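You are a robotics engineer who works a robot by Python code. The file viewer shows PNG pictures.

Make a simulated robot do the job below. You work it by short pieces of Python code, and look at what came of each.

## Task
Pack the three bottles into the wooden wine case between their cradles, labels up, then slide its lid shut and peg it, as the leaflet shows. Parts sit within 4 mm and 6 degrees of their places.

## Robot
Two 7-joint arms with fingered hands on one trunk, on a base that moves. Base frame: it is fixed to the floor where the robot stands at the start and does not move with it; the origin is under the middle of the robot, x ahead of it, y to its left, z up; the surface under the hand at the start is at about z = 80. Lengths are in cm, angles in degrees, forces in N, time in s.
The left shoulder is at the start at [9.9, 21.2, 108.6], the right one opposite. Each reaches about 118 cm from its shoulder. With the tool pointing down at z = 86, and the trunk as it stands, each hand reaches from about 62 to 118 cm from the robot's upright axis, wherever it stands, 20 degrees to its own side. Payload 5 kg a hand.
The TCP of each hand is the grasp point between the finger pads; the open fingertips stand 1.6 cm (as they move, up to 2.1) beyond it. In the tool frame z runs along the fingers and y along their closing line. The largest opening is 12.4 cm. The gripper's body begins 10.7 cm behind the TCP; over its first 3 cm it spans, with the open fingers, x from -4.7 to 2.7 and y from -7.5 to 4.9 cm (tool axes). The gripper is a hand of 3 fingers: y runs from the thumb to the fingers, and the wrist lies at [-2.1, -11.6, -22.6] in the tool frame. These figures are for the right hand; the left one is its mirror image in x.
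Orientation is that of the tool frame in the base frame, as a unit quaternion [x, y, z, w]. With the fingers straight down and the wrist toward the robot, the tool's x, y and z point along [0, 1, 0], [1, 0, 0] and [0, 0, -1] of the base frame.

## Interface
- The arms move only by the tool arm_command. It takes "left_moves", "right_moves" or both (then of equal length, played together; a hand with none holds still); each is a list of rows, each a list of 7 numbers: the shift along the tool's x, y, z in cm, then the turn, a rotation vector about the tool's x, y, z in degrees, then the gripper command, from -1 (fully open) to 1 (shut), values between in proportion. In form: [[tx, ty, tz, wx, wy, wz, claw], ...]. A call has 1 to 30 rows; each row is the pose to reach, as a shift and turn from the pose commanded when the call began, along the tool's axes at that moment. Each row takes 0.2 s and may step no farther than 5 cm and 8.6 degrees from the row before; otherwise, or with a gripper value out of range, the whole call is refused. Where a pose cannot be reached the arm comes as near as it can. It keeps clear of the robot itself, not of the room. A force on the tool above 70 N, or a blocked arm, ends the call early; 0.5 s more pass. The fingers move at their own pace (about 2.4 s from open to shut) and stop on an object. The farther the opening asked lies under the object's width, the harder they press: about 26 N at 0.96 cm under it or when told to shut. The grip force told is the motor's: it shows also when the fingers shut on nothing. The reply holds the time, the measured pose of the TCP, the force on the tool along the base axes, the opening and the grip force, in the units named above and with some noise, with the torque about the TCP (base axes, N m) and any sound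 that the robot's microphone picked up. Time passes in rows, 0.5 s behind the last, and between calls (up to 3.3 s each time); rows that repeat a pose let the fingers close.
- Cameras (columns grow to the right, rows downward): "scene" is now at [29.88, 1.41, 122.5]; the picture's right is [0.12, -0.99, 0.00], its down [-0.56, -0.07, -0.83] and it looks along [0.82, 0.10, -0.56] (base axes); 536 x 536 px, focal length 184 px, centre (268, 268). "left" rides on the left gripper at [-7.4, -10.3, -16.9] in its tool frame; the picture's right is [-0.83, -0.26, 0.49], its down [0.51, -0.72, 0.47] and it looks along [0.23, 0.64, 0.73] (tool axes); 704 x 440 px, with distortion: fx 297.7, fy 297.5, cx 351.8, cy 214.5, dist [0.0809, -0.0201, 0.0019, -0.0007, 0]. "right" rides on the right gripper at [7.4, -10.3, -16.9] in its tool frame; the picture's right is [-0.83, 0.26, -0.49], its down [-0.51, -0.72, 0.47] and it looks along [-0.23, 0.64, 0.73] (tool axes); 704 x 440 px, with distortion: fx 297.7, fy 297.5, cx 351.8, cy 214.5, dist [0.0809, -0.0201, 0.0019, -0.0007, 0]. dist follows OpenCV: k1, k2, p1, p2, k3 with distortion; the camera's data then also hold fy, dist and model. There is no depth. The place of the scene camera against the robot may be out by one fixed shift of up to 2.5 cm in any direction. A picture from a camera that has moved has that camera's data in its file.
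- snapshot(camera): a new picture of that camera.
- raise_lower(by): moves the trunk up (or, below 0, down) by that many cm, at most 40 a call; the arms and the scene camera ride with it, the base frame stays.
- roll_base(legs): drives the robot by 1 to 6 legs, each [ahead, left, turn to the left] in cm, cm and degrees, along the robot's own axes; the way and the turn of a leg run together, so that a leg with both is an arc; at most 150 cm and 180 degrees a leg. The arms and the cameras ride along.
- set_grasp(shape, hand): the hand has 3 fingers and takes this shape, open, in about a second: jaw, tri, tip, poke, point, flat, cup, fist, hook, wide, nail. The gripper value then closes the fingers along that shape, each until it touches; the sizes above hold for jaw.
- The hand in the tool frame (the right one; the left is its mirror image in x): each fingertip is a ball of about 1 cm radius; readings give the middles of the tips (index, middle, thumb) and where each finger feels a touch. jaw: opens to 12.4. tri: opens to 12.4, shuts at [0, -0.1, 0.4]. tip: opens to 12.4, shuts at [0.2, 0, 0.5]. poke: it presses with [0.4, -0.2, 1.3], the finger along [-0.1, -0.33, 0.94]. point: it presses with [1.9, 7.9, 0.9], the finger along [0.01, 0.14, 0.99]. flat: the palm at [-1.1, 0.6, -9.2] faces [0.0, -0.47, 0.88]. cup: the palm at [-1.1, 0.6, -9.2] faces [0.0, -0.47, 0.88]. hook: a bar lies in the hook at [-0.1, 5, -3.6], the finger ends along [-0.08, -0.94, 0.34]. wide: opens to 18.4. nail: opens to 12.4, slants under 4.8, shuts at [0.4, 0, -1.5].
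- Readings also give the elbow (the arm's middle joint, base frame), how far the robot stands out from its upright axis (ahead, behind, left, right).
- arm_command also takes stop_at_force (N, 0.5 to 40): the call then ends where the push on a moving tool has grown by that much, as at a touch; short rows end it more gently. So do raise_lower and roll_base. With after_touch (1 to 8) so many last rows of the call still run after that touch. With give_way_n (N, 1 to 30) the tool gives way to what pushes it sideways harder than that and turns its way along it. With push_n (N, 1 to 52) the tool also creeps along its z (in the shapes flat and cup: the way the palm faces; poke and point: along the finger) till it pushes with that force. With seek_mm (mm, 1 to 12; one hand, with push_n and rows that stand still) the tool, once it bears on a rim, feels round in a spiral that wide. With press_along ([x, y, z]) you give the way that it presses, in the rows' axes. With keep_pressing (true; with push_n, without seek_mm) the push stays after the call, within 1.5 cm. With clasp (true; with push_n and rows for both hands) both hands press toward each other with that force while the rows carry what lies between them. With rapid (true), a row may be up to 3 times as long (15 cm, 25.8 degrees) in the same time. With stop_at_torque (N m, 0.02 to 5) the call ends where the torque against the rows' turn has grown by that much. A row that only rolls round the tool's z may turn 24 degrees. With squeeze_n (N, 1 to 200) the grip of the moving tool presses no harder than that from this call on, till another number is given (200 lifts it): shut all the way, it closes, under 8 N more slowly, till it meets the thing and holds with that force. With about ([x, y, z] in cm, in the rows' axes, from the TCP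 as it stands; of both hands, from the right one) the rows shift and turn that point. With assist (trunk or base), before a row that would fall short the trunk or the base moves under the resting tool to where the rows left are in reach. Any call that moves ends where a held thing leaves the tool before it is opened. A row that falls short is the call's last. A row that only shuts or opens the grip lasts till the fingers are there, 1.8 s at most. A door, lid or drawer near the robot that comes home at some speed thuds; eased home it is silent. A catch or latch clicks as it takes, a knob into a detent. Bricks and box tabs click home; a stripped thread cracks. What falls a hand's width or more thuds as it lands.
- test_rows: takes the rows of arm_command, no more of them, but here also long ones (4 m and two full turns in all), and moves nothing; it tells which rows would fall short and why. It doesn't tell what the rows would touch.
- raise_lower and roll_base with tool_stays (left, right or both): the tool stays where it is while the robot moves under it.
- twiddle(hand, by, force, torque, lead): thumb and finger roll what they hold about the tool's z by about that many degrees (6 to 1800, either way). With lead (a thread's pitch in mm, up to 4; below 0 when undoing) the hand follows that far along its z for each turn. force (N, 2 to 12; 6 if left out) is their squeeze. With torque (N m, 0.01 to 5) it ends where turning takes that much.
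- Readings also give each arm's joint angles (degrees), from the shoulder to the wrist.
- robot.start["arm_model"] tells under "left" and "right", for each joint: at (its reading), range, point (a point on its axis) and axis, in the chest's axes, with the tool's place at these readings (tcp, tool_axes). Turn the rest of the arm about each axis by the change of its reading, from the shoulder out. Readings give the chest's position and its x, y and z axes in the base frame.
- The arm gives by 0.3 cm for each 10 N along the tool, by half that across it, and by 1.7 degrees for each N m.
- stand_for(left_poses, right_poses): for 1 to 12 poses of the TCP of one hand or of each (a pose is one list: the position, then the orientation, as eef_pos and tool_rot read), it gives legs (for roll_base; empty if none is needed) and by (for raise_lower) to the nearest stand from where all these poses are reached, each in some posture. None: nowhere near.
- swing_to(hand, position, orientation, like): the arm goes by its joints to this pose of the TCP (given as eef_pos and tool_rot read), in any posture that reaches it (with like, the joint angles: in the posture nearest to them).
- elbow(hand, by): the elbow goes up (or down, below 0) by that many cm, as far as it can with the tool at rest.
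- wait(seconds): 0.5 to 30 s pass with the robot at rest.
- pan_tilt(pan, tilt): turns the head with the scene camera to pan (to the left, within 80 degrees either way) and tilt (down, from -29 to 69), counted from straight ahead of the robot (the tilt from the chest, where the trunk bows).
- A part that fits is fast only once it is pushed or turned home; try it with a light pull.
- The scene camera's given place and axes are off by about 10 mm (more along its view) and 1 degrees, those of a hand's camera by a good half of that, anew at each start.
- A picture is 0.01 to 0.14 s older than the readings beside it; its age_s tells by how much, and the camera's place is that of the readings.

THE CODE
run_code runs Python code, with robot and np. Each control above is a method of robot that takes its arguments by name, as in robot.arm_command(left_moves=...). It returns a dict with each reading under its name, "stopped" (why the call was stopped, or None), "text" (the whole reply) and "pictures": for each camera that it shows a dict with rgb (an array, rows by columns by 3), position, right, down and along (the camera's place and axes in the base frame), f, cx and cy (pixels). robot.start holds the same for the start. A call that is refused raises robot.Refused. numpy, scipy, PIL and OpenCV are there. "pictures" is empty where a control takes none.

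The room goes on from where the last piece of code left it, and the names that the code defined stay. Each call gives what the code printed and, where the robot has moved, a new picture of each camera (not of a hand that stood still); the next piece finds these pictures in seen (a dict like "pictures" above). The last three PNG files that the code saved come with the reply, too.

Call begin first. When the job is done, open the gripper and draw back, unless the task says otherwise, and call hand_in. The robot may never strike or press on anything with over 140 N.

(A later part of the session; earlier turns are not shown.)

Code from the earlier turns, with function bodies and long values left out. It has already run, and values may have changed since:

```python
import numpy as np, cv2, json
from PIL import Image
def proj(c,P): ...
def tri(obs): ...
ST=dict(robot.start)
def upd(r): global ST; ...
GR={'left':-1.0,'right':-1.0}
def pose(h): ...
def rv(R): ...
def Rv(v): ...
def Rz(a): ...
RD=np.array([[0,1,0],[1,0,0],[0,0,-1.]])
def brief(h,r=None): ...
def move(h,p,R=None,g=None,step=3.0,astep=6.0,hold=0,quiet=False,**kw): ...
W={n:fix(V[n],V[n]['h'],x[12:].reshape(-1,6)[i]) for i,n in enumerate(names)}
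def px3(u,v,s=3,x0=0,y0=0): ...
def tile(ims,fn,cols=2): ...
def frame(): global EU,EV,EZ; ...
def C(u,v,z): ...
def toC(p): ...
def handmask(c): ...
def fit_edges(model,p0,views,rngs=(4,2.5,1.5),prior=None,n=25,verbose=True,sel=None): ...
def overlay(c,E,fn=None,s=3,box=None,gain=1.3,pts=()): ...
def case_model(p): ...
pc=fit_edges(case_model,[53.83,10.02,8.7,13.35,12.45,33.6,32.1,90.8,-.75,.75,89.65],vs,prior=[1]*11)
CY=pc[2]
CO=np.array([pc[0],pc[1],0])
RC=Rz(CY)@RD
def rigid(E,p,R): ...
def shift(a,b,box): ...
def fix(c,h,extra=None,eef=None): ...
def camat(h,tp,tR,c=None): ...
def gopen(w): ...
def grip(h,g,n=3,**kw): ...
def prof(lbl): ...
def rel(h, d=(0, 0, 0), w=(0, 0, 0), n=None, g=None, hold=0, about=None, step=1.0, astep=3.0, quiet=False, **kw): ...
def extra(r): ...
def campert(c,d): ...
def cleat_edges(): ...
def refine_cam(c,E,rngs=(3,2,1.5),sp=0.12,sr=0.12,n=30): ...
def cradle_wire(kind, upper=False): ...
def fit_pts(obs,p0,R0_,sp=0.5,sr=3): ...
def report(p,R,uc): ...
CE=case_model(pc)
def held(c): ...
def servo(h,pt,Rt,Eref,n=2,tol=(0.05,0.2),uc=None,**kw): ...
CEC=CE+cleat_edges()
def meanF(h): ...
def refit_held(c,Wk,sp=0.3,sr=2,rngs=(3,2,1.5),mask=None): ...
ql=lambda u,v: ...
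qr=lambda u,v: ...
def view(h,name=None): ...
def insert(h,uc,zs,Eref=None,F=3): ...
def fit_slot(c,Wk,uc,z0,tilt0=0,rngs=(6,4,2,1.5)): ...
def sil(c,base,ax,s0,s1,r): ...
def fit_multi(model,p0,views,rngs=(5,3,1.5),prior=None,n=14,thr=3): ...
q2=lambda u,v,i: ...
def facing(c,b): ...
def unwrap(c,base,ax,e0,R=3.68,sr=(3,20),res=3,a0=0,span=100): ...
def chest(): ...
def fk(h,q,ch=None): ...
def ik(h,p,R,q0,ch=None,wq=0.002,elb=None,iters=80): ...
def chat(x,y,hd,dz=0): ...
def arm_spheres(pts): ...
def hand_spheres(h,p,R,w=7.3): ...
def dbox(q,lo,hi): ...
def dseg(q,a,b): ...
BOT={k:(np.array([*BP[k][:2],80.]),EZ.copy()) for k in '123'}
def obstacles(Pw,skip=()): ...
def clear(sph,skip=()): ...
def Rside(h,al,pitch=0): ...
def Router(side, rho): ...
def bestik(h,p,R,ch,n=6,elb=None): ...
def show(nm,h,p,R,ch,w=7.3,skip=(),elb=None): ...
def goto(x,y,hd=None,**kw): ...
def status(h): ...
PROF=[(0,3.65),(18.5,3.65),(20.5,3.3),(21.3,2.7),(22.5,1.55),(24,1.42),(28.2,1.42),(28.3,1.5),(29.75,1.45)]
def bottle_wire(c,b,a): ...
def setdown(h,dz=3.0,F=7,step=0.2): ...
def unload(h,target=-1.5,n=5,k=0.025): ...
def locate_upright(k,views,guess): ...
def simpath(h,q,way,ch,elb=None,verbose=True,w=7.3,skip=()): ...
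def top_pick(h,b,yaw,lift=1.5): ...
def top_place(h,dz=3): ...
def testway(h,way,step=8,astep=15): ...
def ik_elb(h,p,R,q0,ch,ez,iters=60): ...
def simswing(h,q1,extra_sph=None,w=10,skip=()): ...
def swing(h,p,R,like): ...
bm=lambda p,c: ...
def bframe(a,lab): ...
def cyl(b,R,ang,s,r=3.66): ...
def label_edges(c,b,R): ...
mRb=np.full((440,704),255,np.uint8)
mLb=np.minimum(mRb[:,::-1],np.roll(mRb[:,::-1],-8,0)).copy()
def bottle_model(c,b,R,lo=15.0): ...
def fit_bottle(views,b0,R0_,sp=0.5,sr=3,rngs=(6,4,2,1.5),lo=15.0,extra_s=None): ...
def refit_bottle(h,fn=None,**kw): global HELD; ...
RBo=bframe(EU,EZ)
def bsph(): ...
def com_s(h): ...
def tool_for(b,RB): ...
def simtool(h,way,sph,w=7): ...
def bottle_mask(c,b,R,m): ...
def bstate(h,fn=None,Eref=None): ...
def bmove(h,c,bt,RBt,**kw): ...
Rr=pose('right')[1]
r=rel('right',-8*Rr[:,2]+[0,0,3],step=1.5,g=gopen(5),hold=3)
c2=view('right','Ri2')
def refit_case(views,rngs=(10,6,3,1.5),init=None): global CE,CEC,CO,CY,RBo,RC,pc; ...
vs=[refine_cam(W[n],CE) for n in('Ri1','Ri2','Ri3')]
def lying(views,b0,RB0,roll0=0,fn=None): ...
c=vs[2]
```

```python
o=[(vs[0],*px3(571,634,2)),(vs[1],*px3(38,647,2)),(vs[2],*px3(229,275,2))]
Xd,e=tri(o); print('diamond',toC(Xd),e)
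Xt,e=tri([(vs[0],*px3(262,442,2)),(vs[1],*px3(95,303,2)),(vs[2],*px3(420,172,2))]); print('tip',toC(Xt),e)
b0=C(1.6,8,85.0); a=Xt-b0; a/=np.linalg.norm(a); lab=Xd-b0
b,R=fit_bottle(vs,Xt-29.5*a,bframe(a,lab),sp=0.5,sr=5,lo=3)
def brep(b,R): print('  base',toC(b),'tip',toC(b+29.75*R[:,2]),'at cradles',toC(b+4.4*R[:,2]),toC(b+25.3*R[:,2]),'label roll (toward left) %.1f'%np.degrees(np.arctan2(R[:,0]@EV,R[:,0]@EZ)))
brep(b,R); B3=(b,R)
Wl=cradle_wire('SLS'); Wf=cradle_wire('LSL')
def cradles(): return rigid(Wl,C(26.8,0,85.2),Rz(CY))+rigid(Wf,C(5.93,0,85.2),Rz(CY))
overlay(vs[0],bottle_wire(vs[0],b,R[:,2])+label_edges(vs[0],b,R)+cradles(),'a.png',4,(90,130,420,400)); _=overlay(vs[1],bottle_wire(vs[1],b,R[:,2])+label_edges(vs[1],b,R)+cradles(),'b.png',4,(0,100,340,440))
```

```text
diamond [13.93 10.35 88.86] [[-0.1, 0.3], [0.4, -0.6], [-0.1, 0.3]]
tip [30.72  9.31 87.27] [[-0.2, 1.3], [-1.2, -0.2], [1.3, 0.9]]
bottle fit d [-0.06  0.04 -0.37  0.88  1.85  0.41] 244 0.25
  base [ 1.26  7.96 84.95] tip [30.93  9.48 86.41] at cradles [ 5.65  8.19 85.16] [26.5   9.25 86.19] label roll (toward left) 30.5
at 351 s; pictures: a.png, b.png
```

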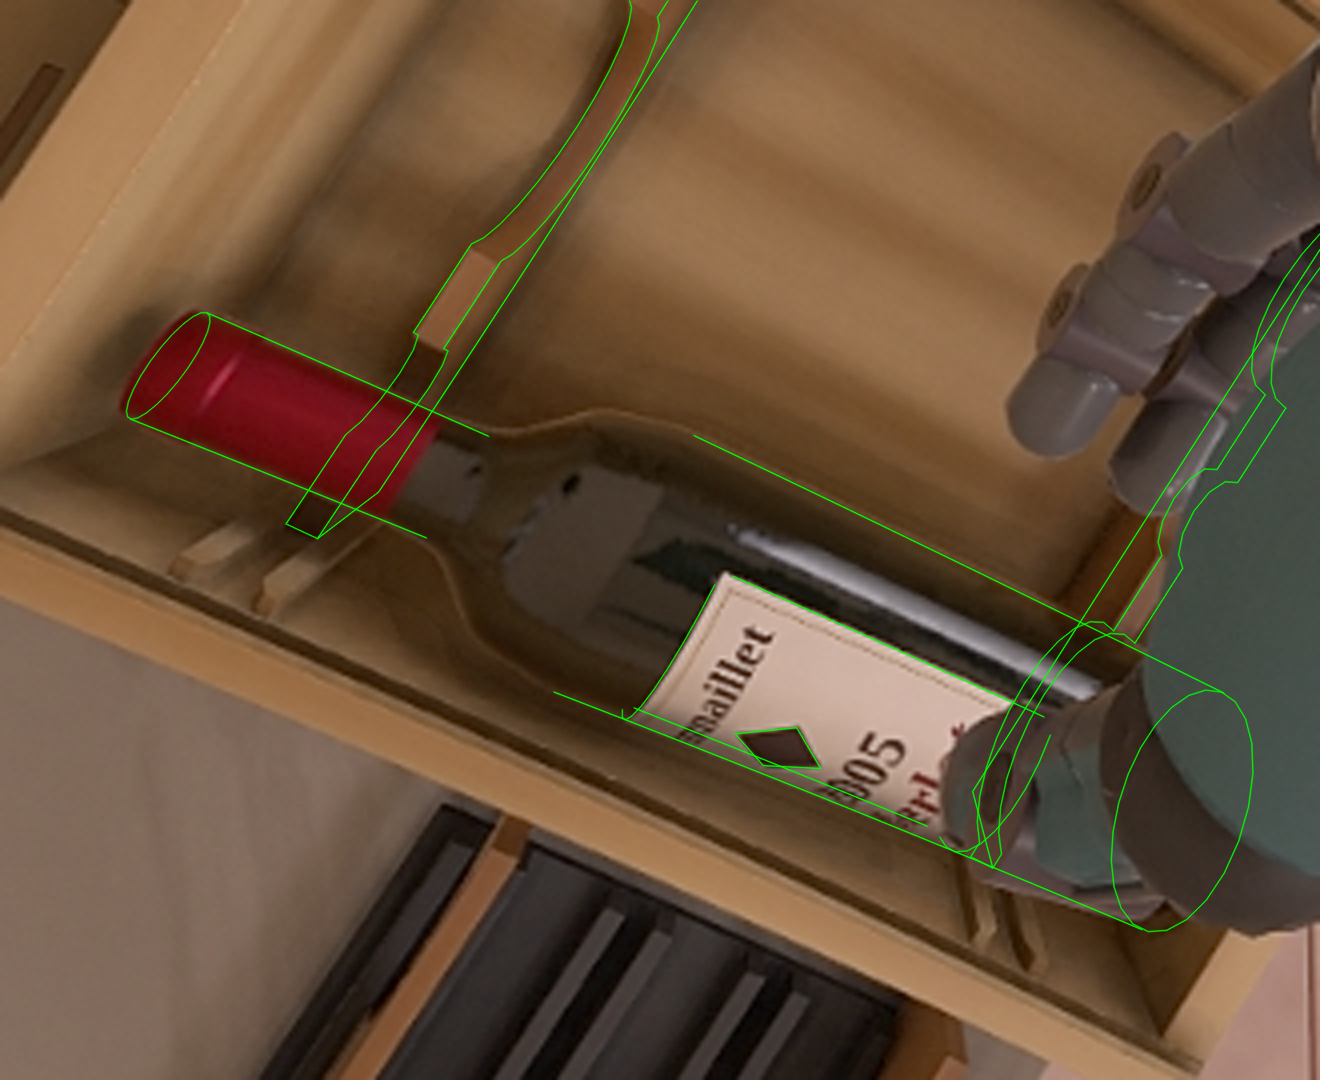

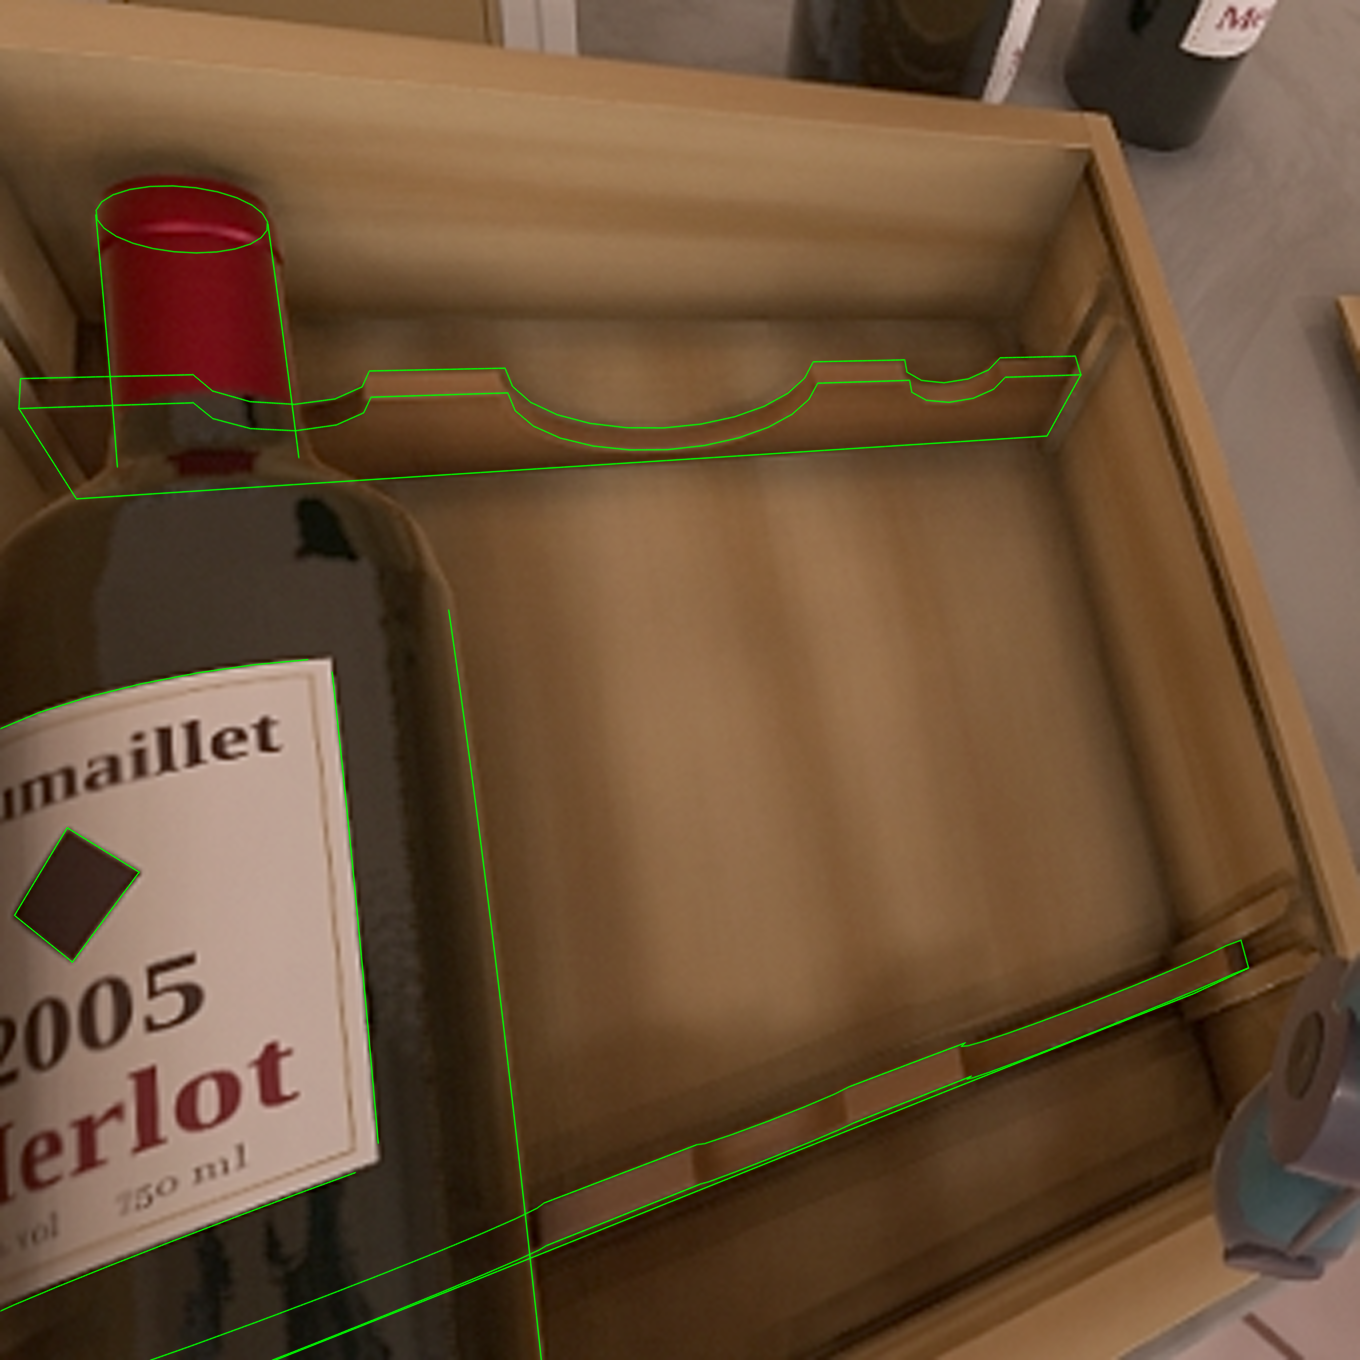

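```python
BOT['3']=(b,R[:,2])
Rr=Router(1,40); grip('right',gopen(7.5),2)
th=np.array(ST['right_fingertips'][2]); print(ST['right_fingertips'])
ax=b+17.3*R[:,2]; thw=ax+4.65*(np.cos(np.radians(10))*EZ+np.sin(np.radians(10))*EV)
pt=thw-Rr@th; print(toC(pt),clear(hand_spheres('right',pt+[0,0,.6],Rr,7.5)),clear(hand_spheres('right',pt-3*EV,Rr,7.5),('b3',)))
testway('right',[(pt+[0,0,14],Rr),(pt,Rr)])
move('right',pt+[0,0,14],Rr); status('right')
r=move('right',pt+[0,0,1.2],Rr,step=1.0,stop_at_force=3,hold=3); status('right')
c=view('right'); c['mask']=mRb; _=overlay(c,bottle_wire(c,b,R[:,2])+label_edges(c,b,R)+CE,'a.png',2)
```

```text
[[1.16, 4.71, 0.56], [-1.27, 4.86, 0.49], [0.01, -4.77, 0.43]]
[18.51  5.72 87.64] (np.float64(0.59), 'b3', 0) (np.float64(2.17), 'floor', 10)
9 rows: every row is in reach
right fingertips at the last pose, as now bent (base frame): [[72.8, 15.8, 84.1], [70.4, 15.4, 84.0], [70.5, 22.8, 90.3]]
right t 358.9 p [ 71.21  18.84 101.45] F [0.2, 0.4, 0.4] T [0.01, 0.01, 0.03] open 7.57 gf 0.2 stop: None
   err [ 0.04 -0.05 -0.19] [0.22 0.43 0.38]
right q [94.6, 17.5, -85.0, 80.8, 81.9, -87.7, 152.9] elbow [52.91, -27.95, 126.63] arm clr (np.float64(21.38), 'b1', 8)
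right t 364.7 p [71.1  18.93 88.86] F [0.2, -0.9, -0.4] T [0.02, 0.03, -0.02] open 7.57 gf 0.1 stop: None
   err [-0.07  0.04  0.02] [-0.27  0.18 -0.07]
right q [87.3, 15.6, -89.1, 75.4, 76.2, -80.0, 151.0] elbow [51.85, -26.46, 120.38] arm clr (np.float64(15.25), 'b3', 8)
at 365 s; pictures: scene, right, a.png
```

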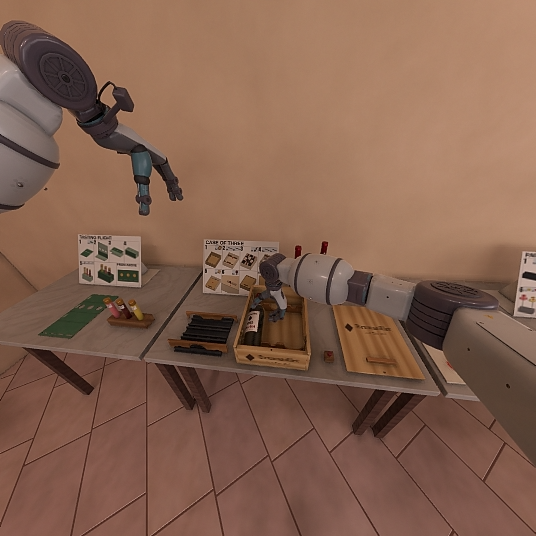

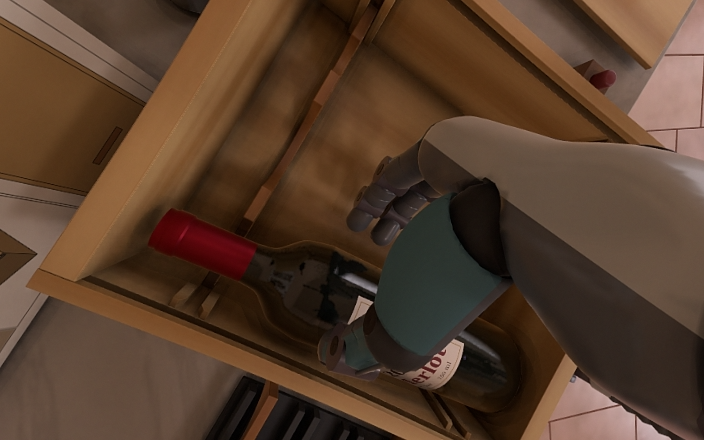

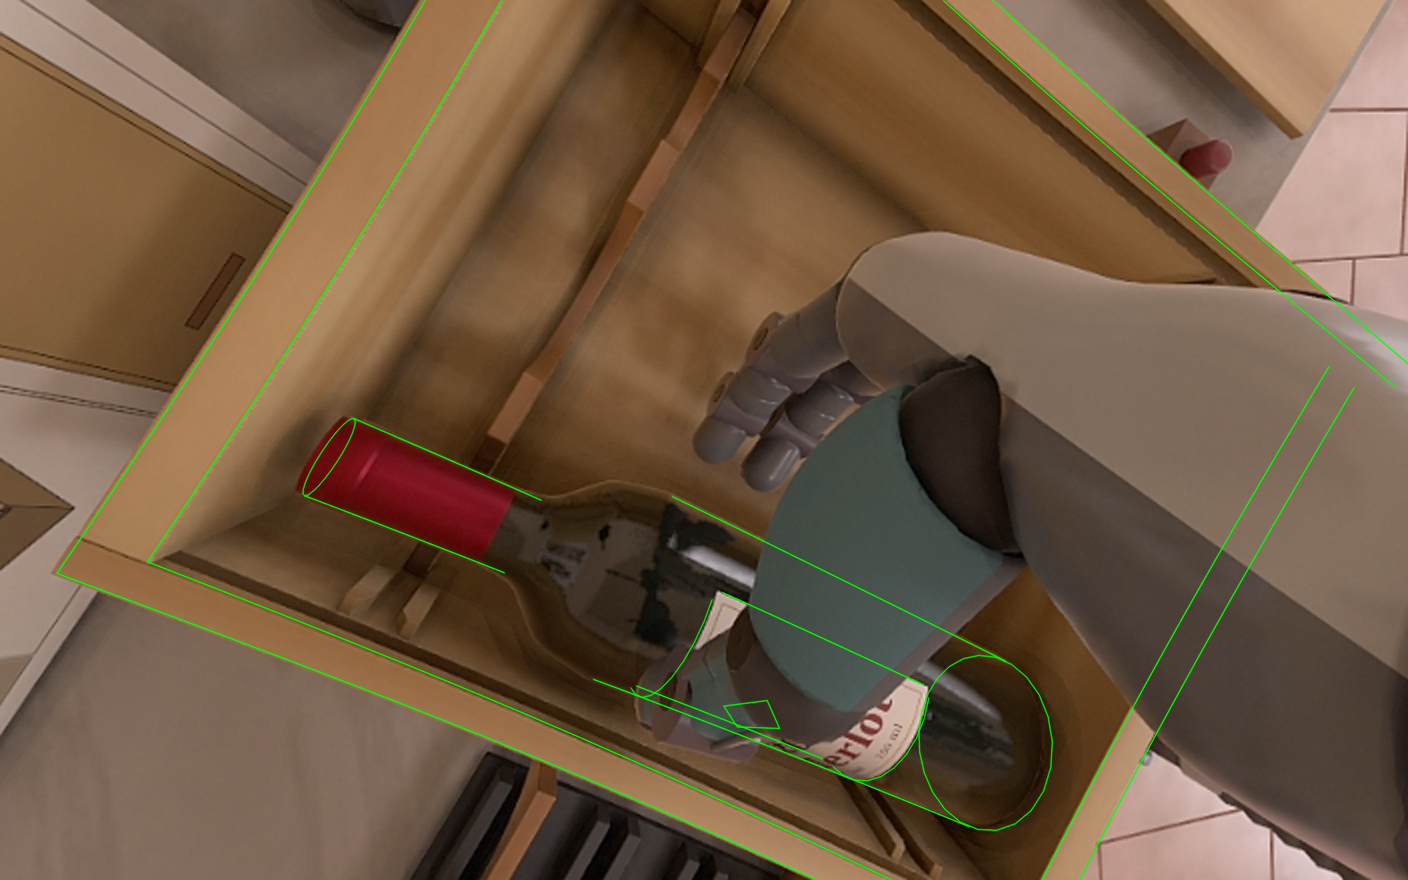

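```python
import inspect
cr=view('right'); cl=view('left'); cs=view('scene') if False else None
overlay(cr,bottle_wire(cr,b,R[:,2])+label_edges(cr,b,R)+CE,'a.png',2)
overlay(cl,[], 'b.png',2)
print(ST['right_touch'] if 'right_touch' in ST else None, [k for k in ST])
```

```text
[[1.56, 1.14, 1.7], None, None] ['stopped', 'text', 'time_s', 'left_eef_pos', 'left_tool_rot', 'left_force', 'left_ft_torque', 'left_opening', 'left_grip_force', 'left_shape', 'left_fingertips', 'left_joint angles', 'left_elbow', 'right_eef_pos', 'right_tool_rot', 'right_force', 'right_ft_torque', 'right_opening', 'right_grip_force', 'right_shape', 'right_fingertips', 'right_joint angles', 'right_elbow', 'trunk travel left (down, up)', 'robot x, y, heading', 'stands out', 'chest position', 'chest axes', 'head pan, tilt', 'pictures', 'arm_model', "left joints allow a turn about the tool's z of", 'taken', "right joints allow a turn about the tool's z of", 'left_mean force', 'right_mean force', 'left_touch', 'stopped in row 6 (left hand)', 'stopped in row 11 (left hand)', 'stopped in row 9 (left hand)', 'right_touch', 'stopped in row 14 (right hand)', 'stopped in row 10 (right hand)', 'stopped in row 5 (right hand)']
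at 365 s; pictures: a.png, b.png
```

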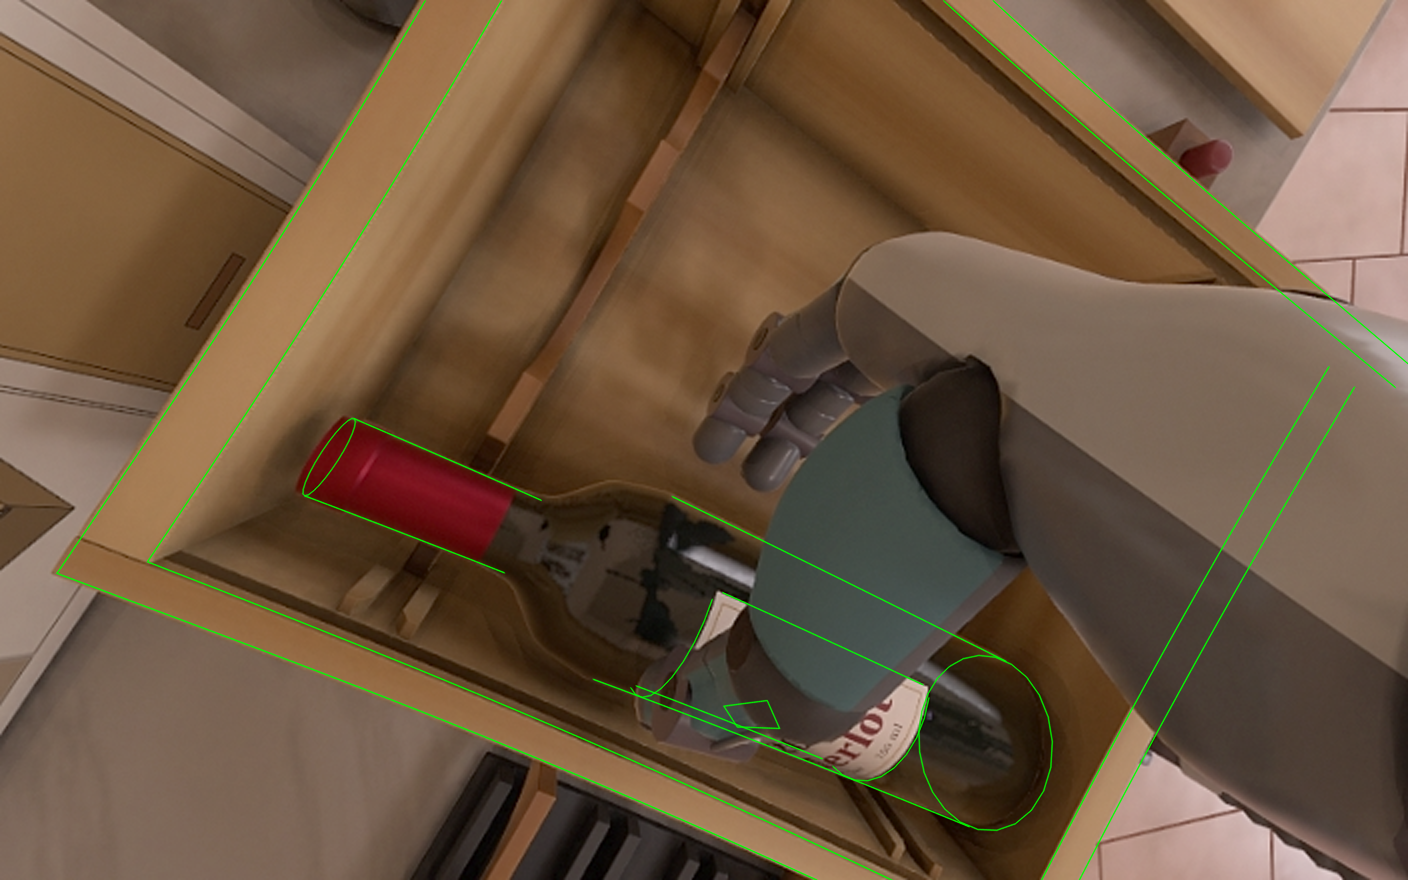

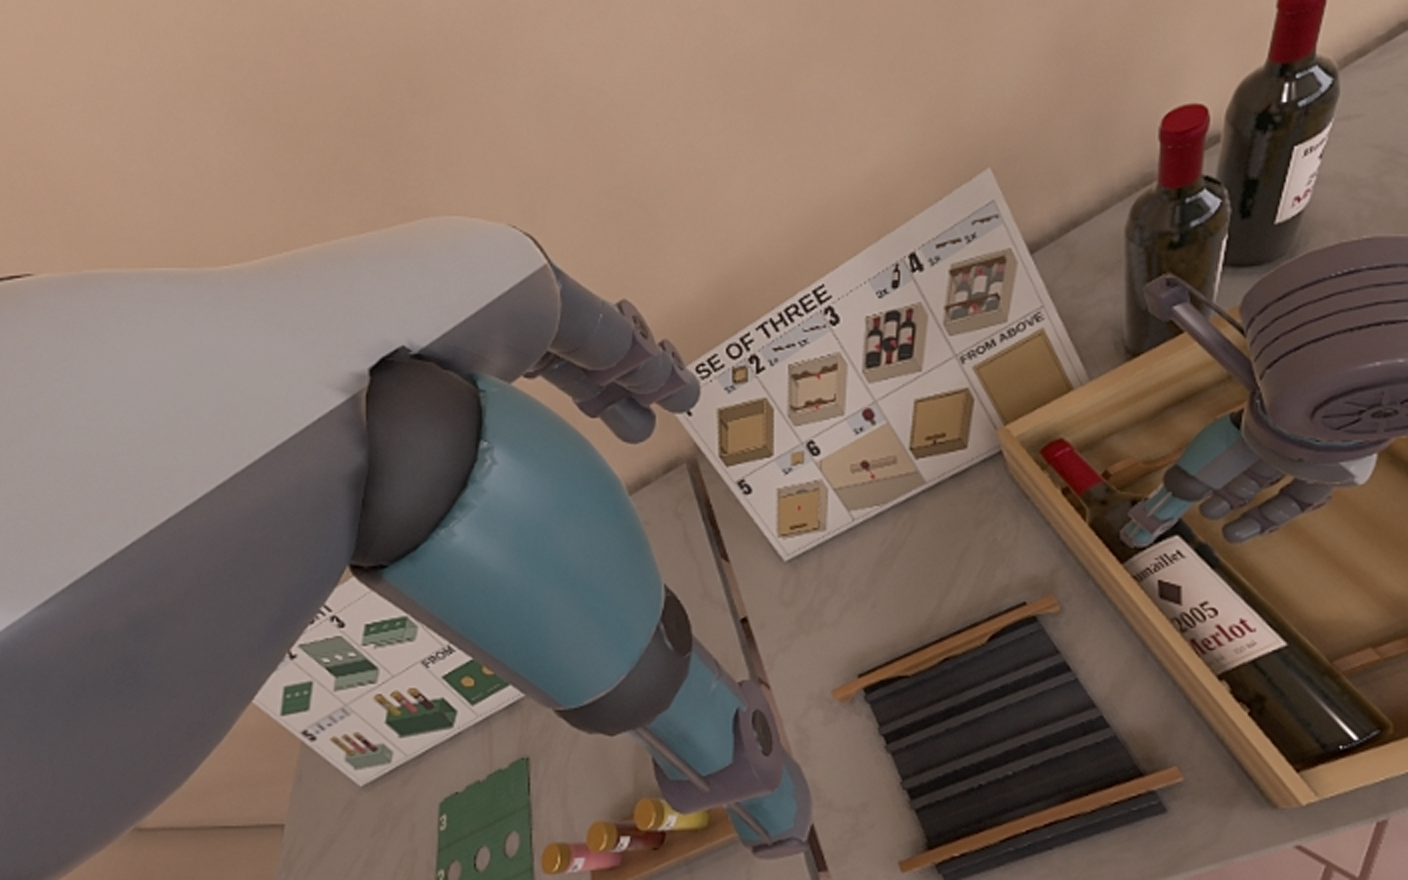

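```python
def tips(h):
    p,R_=pose(h); return np.array(ST[h+'_fingertips'])
print(ST['right_fingertips'])
p,Rt=pose('right')
tp=np.array(ST['right_fingertips'])
print([toC(a) for a in tp] if tp.max()>30 else [toC(p+Rt@a) for a in tp])
r=rel('right',[0,0,-2.0],step=0.2,stop_at_force=6); extra(r)
r=upd(robot.wait(seconds=0.5)); print(meanF('right'),ST['right_ft_torque']); extra(r)
```

```text
[[1.16, 4.71, 0.56], [-1.27, 4.86, 0.49], [0.01, -4.77, 0.43]]
[array([19.59,  2.5 , 85.41]), array([17.16,  2.34, 85.38]), array([18.47,  9.71, 91.58])]
right t 367.2 p [71.19 18.86 86.97] F [0.9, -1.1, 3.5] T [0.18, 0.05, -0.03] open 7.6 gf 0.0 stop: None
  | left_fingertips: [[-1.23, 7.1, 0.43], [1.22, 7.23, 0.52], [-0.03, -7.3, 0.22]]
  | right_fingertips: [[1.16, 4.71, 0.56], [-1.27, 4.86, 0.49], [0.0, -5.11, 0.34]]
  | right_touch: [-, -, [0.01, -4.37, 0.97]]
[-0.07, -1.21, 4.94] [0.23, 0.04, 0.0]
  | left_mean force: [0.22, -0.21, -0.16]
  | left_fingertips: [[-1.23, 7.1, 0.43], [1.22, 7.23, 0.52], [-0.03, -7.3, 0.22]]
  | right_mean force: [-0.07, -1.21, 4.94]
  | right_fingertips: [[1.16, 4.71, 0.56], [-1.27, 4.86, 0.49], [-0.02, -4.97, 0.35]]
  | right_touch: [-, -, [-0.03, -4.37, 1.01]]
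at 368 s; pictures: scene, right
```

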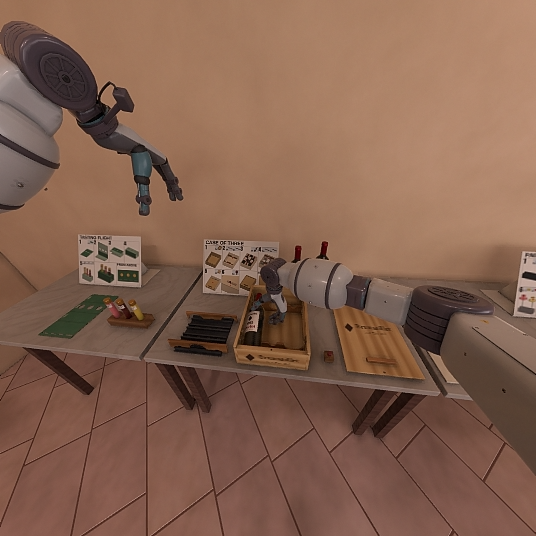

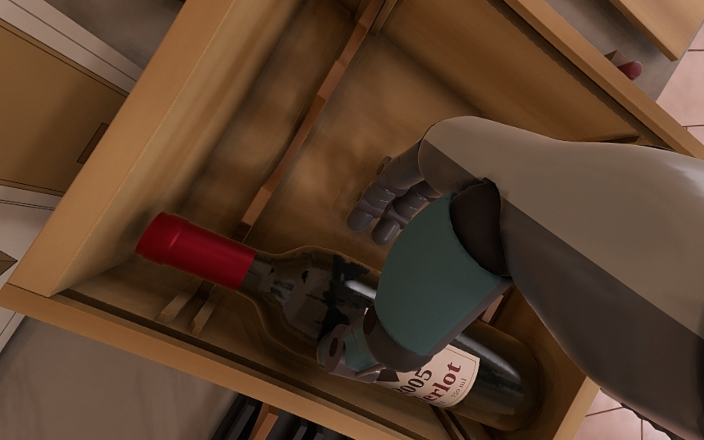

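```python
def meas_bottle(b0,R0_,hands=('right','left'),fn='a.png',sp=0.6,sr=6,rngs=(8,5,3,1.5)):
    vs=[]
    for hh in hands:
        c=view(hh); c['mask']=mRb if hh=='right' else mLb
        c2=dict(c); c2['mask']=bottle_mask(c,b0,R0_,c['mask']); c2=refine_cam(c2,CE,rngs=(2.5,1.5),sp=0.08,sr=0.08); c2['mask']=c['mask']; vs.append(c2)
    b1,R1=fit_bottle(vs,b0,R0_,sp=sp,sr=sr,rngs=rngs,lo=3); brep(b1,R1)
    ims=[overlay(c,bottle_wire(c,b1,R1[:,2])+label_edges(c,b1,R1)+CE,None,2) for c in vs]
    if fn: tile(ims,fn,1)
    return b1,R1,vs
b1,R1,vs=meas_bottle(b,R)
```

```text
cam refine [-0.01 -0.02 -0.09 -0.    0.   -0.01] 75 med 0.2
cam refine [-0.03  0.01 -0.02  0.02  0.04 -0.04] 92 med 0.19
bottle fit d [ 0.06  0.04 -0.12  1.28 -0.7  -0.48] 146 0.33
  base [ 1.33  8.11 84.63] tip [30.99  9.33 86.58] at cradles [ 5.72  8.29 84.92] [26.56  9.15 86.28] label roll (toward left) 29.4
at 368 s; pictures: a.png
```

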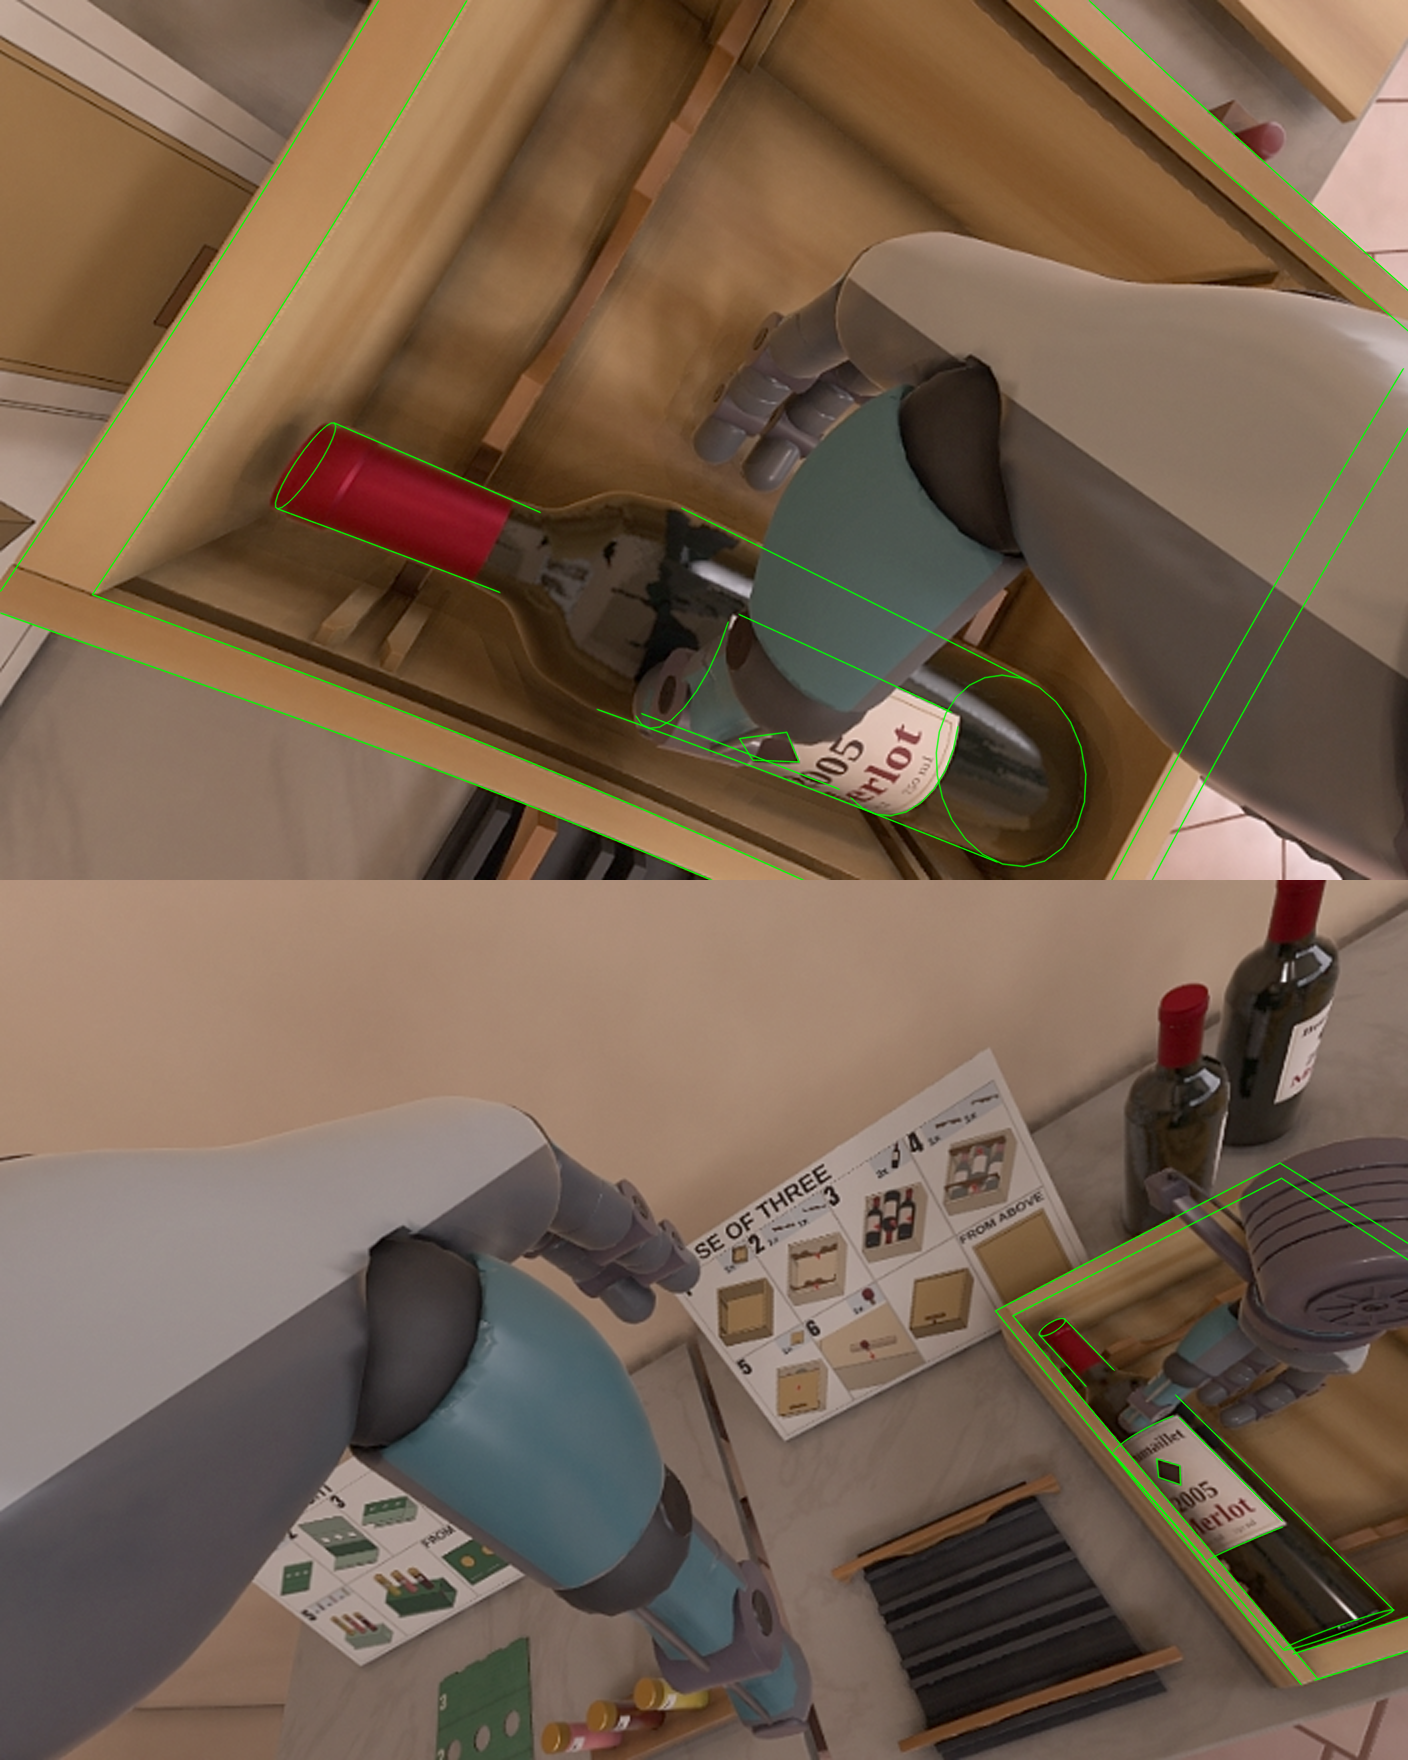

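```python
b,R=b1,R1
def pushdrag(hh,d,F=10,n=None,pre=3,hold=2,dirw=(0,0,-1),**kw):
    p,Rt=pose(hh); dl=Rt.T@np.array(d,float)
    n=n or int(max(1,np.ceil(np.linalg.norm(d)/0.12)))
    rows=[[0,0,0,0,0,0,GR[hh]]]*pre+[[float(a) for a in dl*i/n]+[0,0,0,GR[hh]] for i in range(1,n+1)]; rows+=[rows[-1]]*hold
    r=upd(robot.arm_command(**{hh+'_moves':rows},push_n=F,press_along=[float(a) for a in Rt.T@np.array(dirw,float)],**kw)); brief(hh,r); extra(r); print(toC(pose(hh)[0])); return r
print(toC(pose('right')[0]))
r=pushdrag('right',-1.2*EV,10,keep_pressing=True)
b1,R1,vs=meas_bottle(b,R)
```

```text
[18.53  5.68 87.02]
right t 371.2 p [71.41 17.73 85.94] F [0.5, 2.1, 9.3] T [0.32, 0.02, -0.06] open 7.88 gf 0.0 stop: None
  | left_mean force: [0.32, -0.01, -0.22]
  | left_fingertips: [[-1.23, 7.1, 0.43], [1.22, 7.23, 0.52], [-0.03, -7.3, 0.22]]
  | right_mean force: [0.92, 1.75, 7.2]
  | right_still pressing with: 10
  | right_fingertips: [[1.16, 4.71, 0.56], [-1.27, 4.86, 0.49], [0.03, -5.21, 0.45]]
  | right_touch: [-, -, [-0.03, -4.68, 1.01]]
[18.57  4.53 85.94]
cam refine [ 0.03  0.03 -0.01  0.02 -0.01  0.  ] 63 med 0.21
cam refine [ 0.03  0.04 -0.01  0.06 -0.03 -0.01] 87 med 0.2
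bottle fit d [ 0.55 -0.17  0.35  2.37 -5.83 -0.56] 100 0.34
  base [ 2.    8.01 83.7 ] tip [31.29  8.85 88.82] at cradles [ 6.33  8.13 84.46] [26.91  8.73 88.06] label roll (toward left) 28.3
at 371 s; pictures: scene, right, a.png
```

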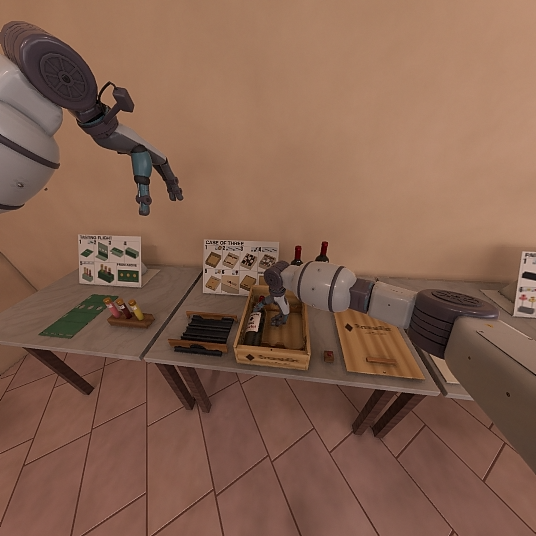

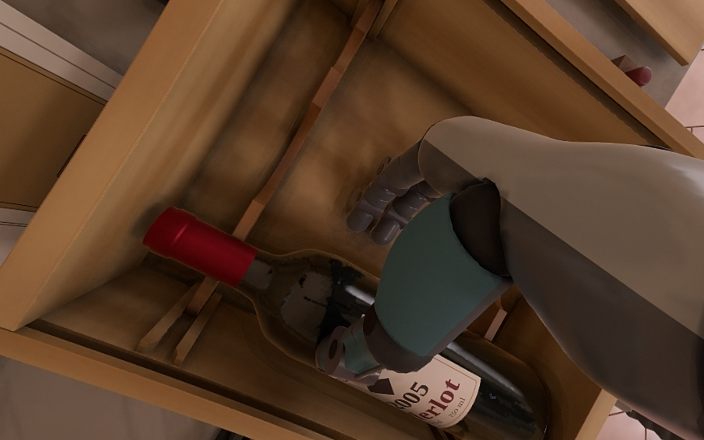

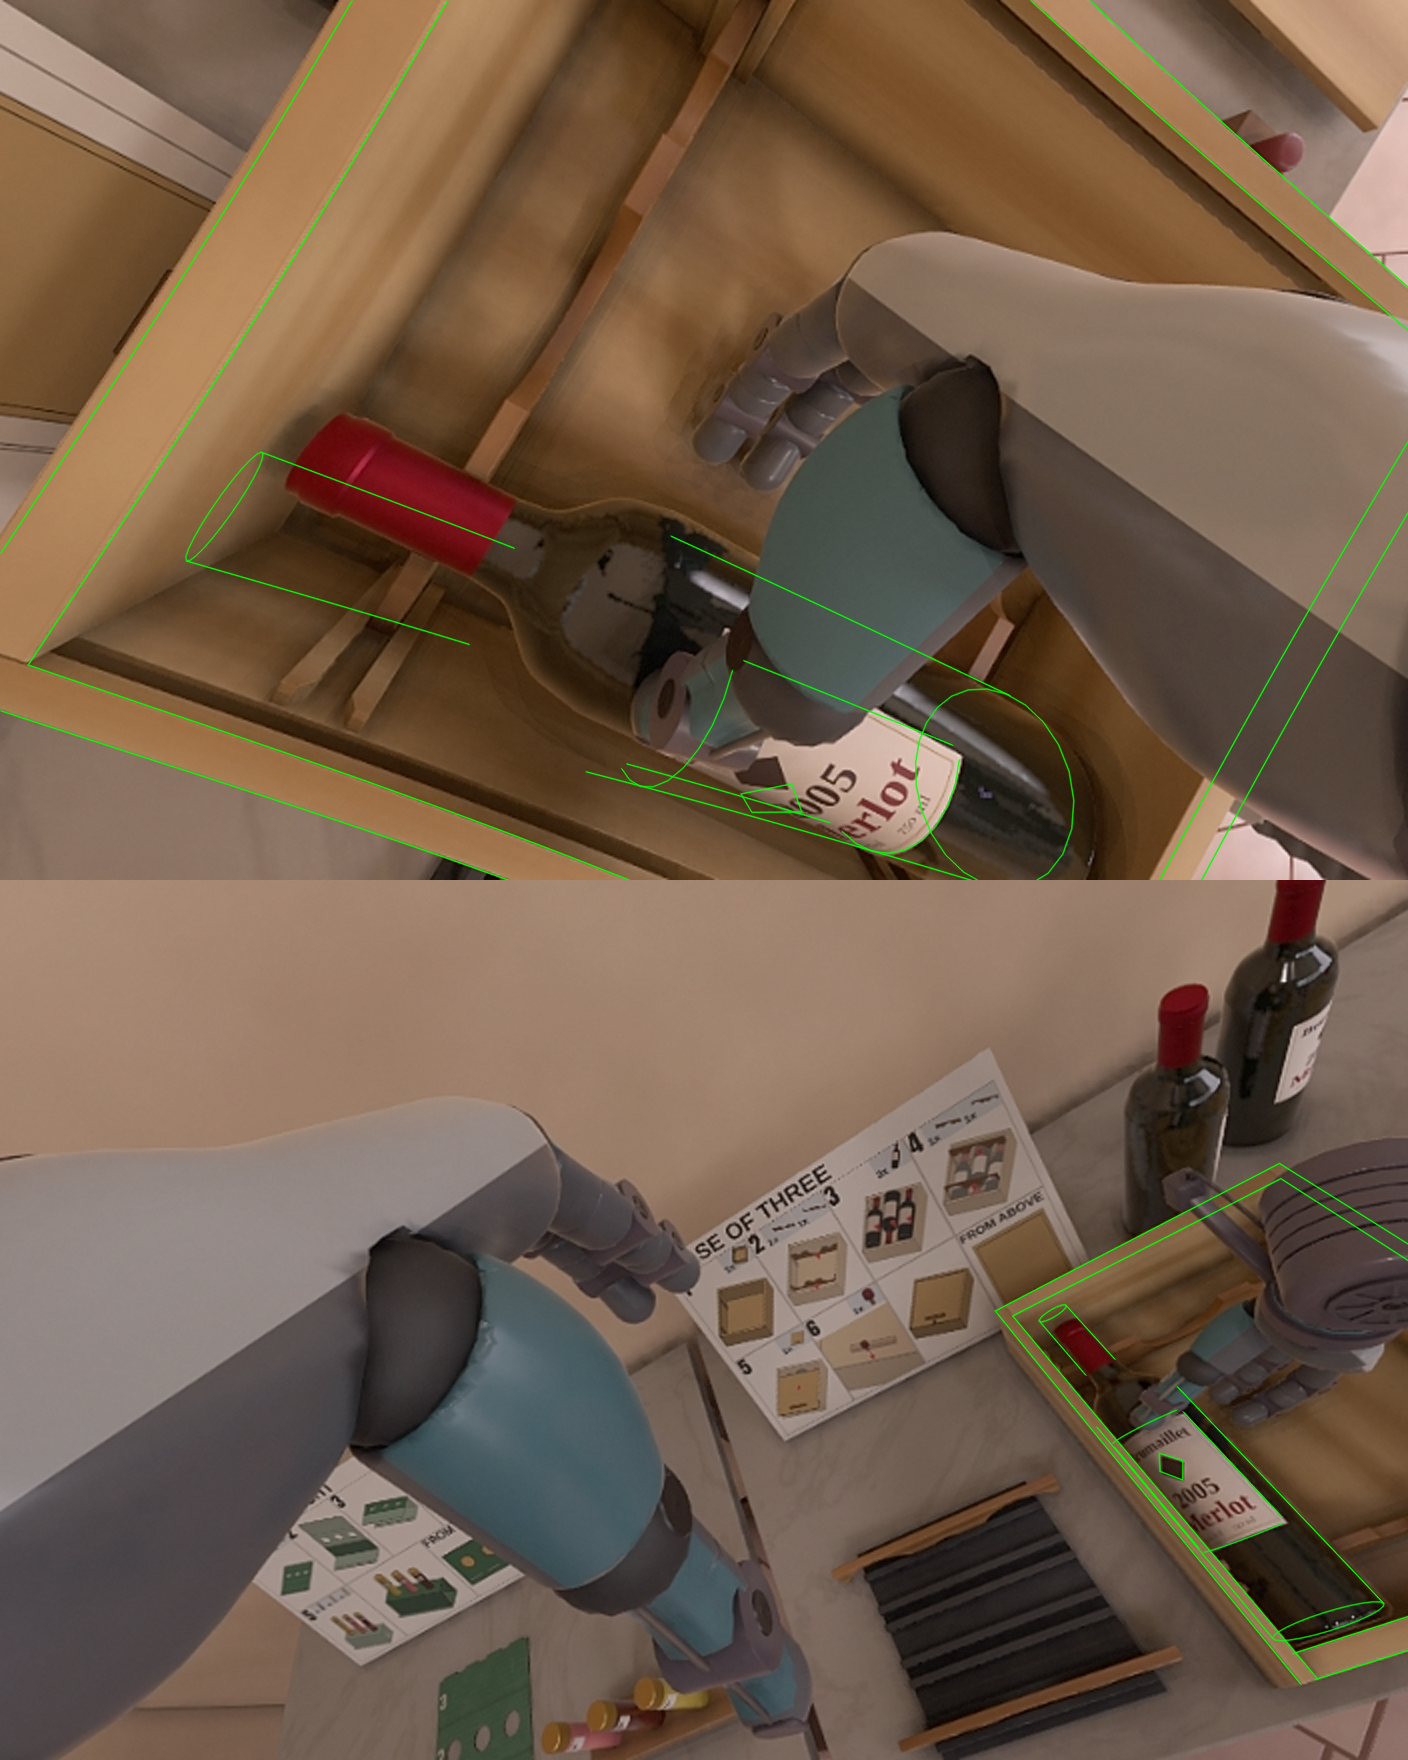

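```python
def seated(v,u0,roll,sgn=1):
    ax=EU*sgn; e0=np.cos(np.radians(roll))*EZ+np.sin(np.radians(roll))*EV
    return C(u0,v,85.15),np.array([e0,np.cross(ax,e0),ax]).T
for roll in (18,24,30):
    b1,R1=fit_bottle(vs,*seated(8,1.3,roll),sp=0.2,sr=3,rngs=(4,3,2,1.5),lo=3); brep(b1,R1)
b1,R1=fit_bottle(vs,*seated(8,1.3,24),sp=0.2,sr=3,rngs=(4,3,2,1.5),lo=3)
tile([overlay(c,bottle_wire(c,b1,R1[:,2])+label_edges(c,b1,R1)+CE,None,2) for c in vs],'a.png',1)
```

```text
bottle fit d [ 0.02  0.06 -0.3   5.32  0.59 -0.22] 120 0.35
  base [ 1.33  8.1  84.81] tip [31.08  7.98 84.91] at cradles [ 5.73  8.08 84.82] [26.63  8.   84.89] label roll (toward left) 12.6
bottle fit d [ 0.03  0.18 -0.27 -5.5  -1.18 -0.79] 142 0.34
  base [ 1.35  8.34 84.8 ] tip [31.1   7.94 85.  ] at cradles [ 5.75  8.28 84.83] [26.65  8.   84.97] label roll (toward left) 29.6
bottle fit d [-0.04  0.13 -0.17  0.25  0.32 -0.54] 137 0.35
  base [ 1.29  8.25 85.03] tip [31.03  7.97 84.89] at cradles [ 5.69  8.21 85.01] [26.58  8.01 84.91] label roll (toward left) 29.7
bottle fit d [ 0.03  0.18 -0.27 -5.5  -1.18 -0.79] 142 0.34
at 371 s; pictures: a.png
```

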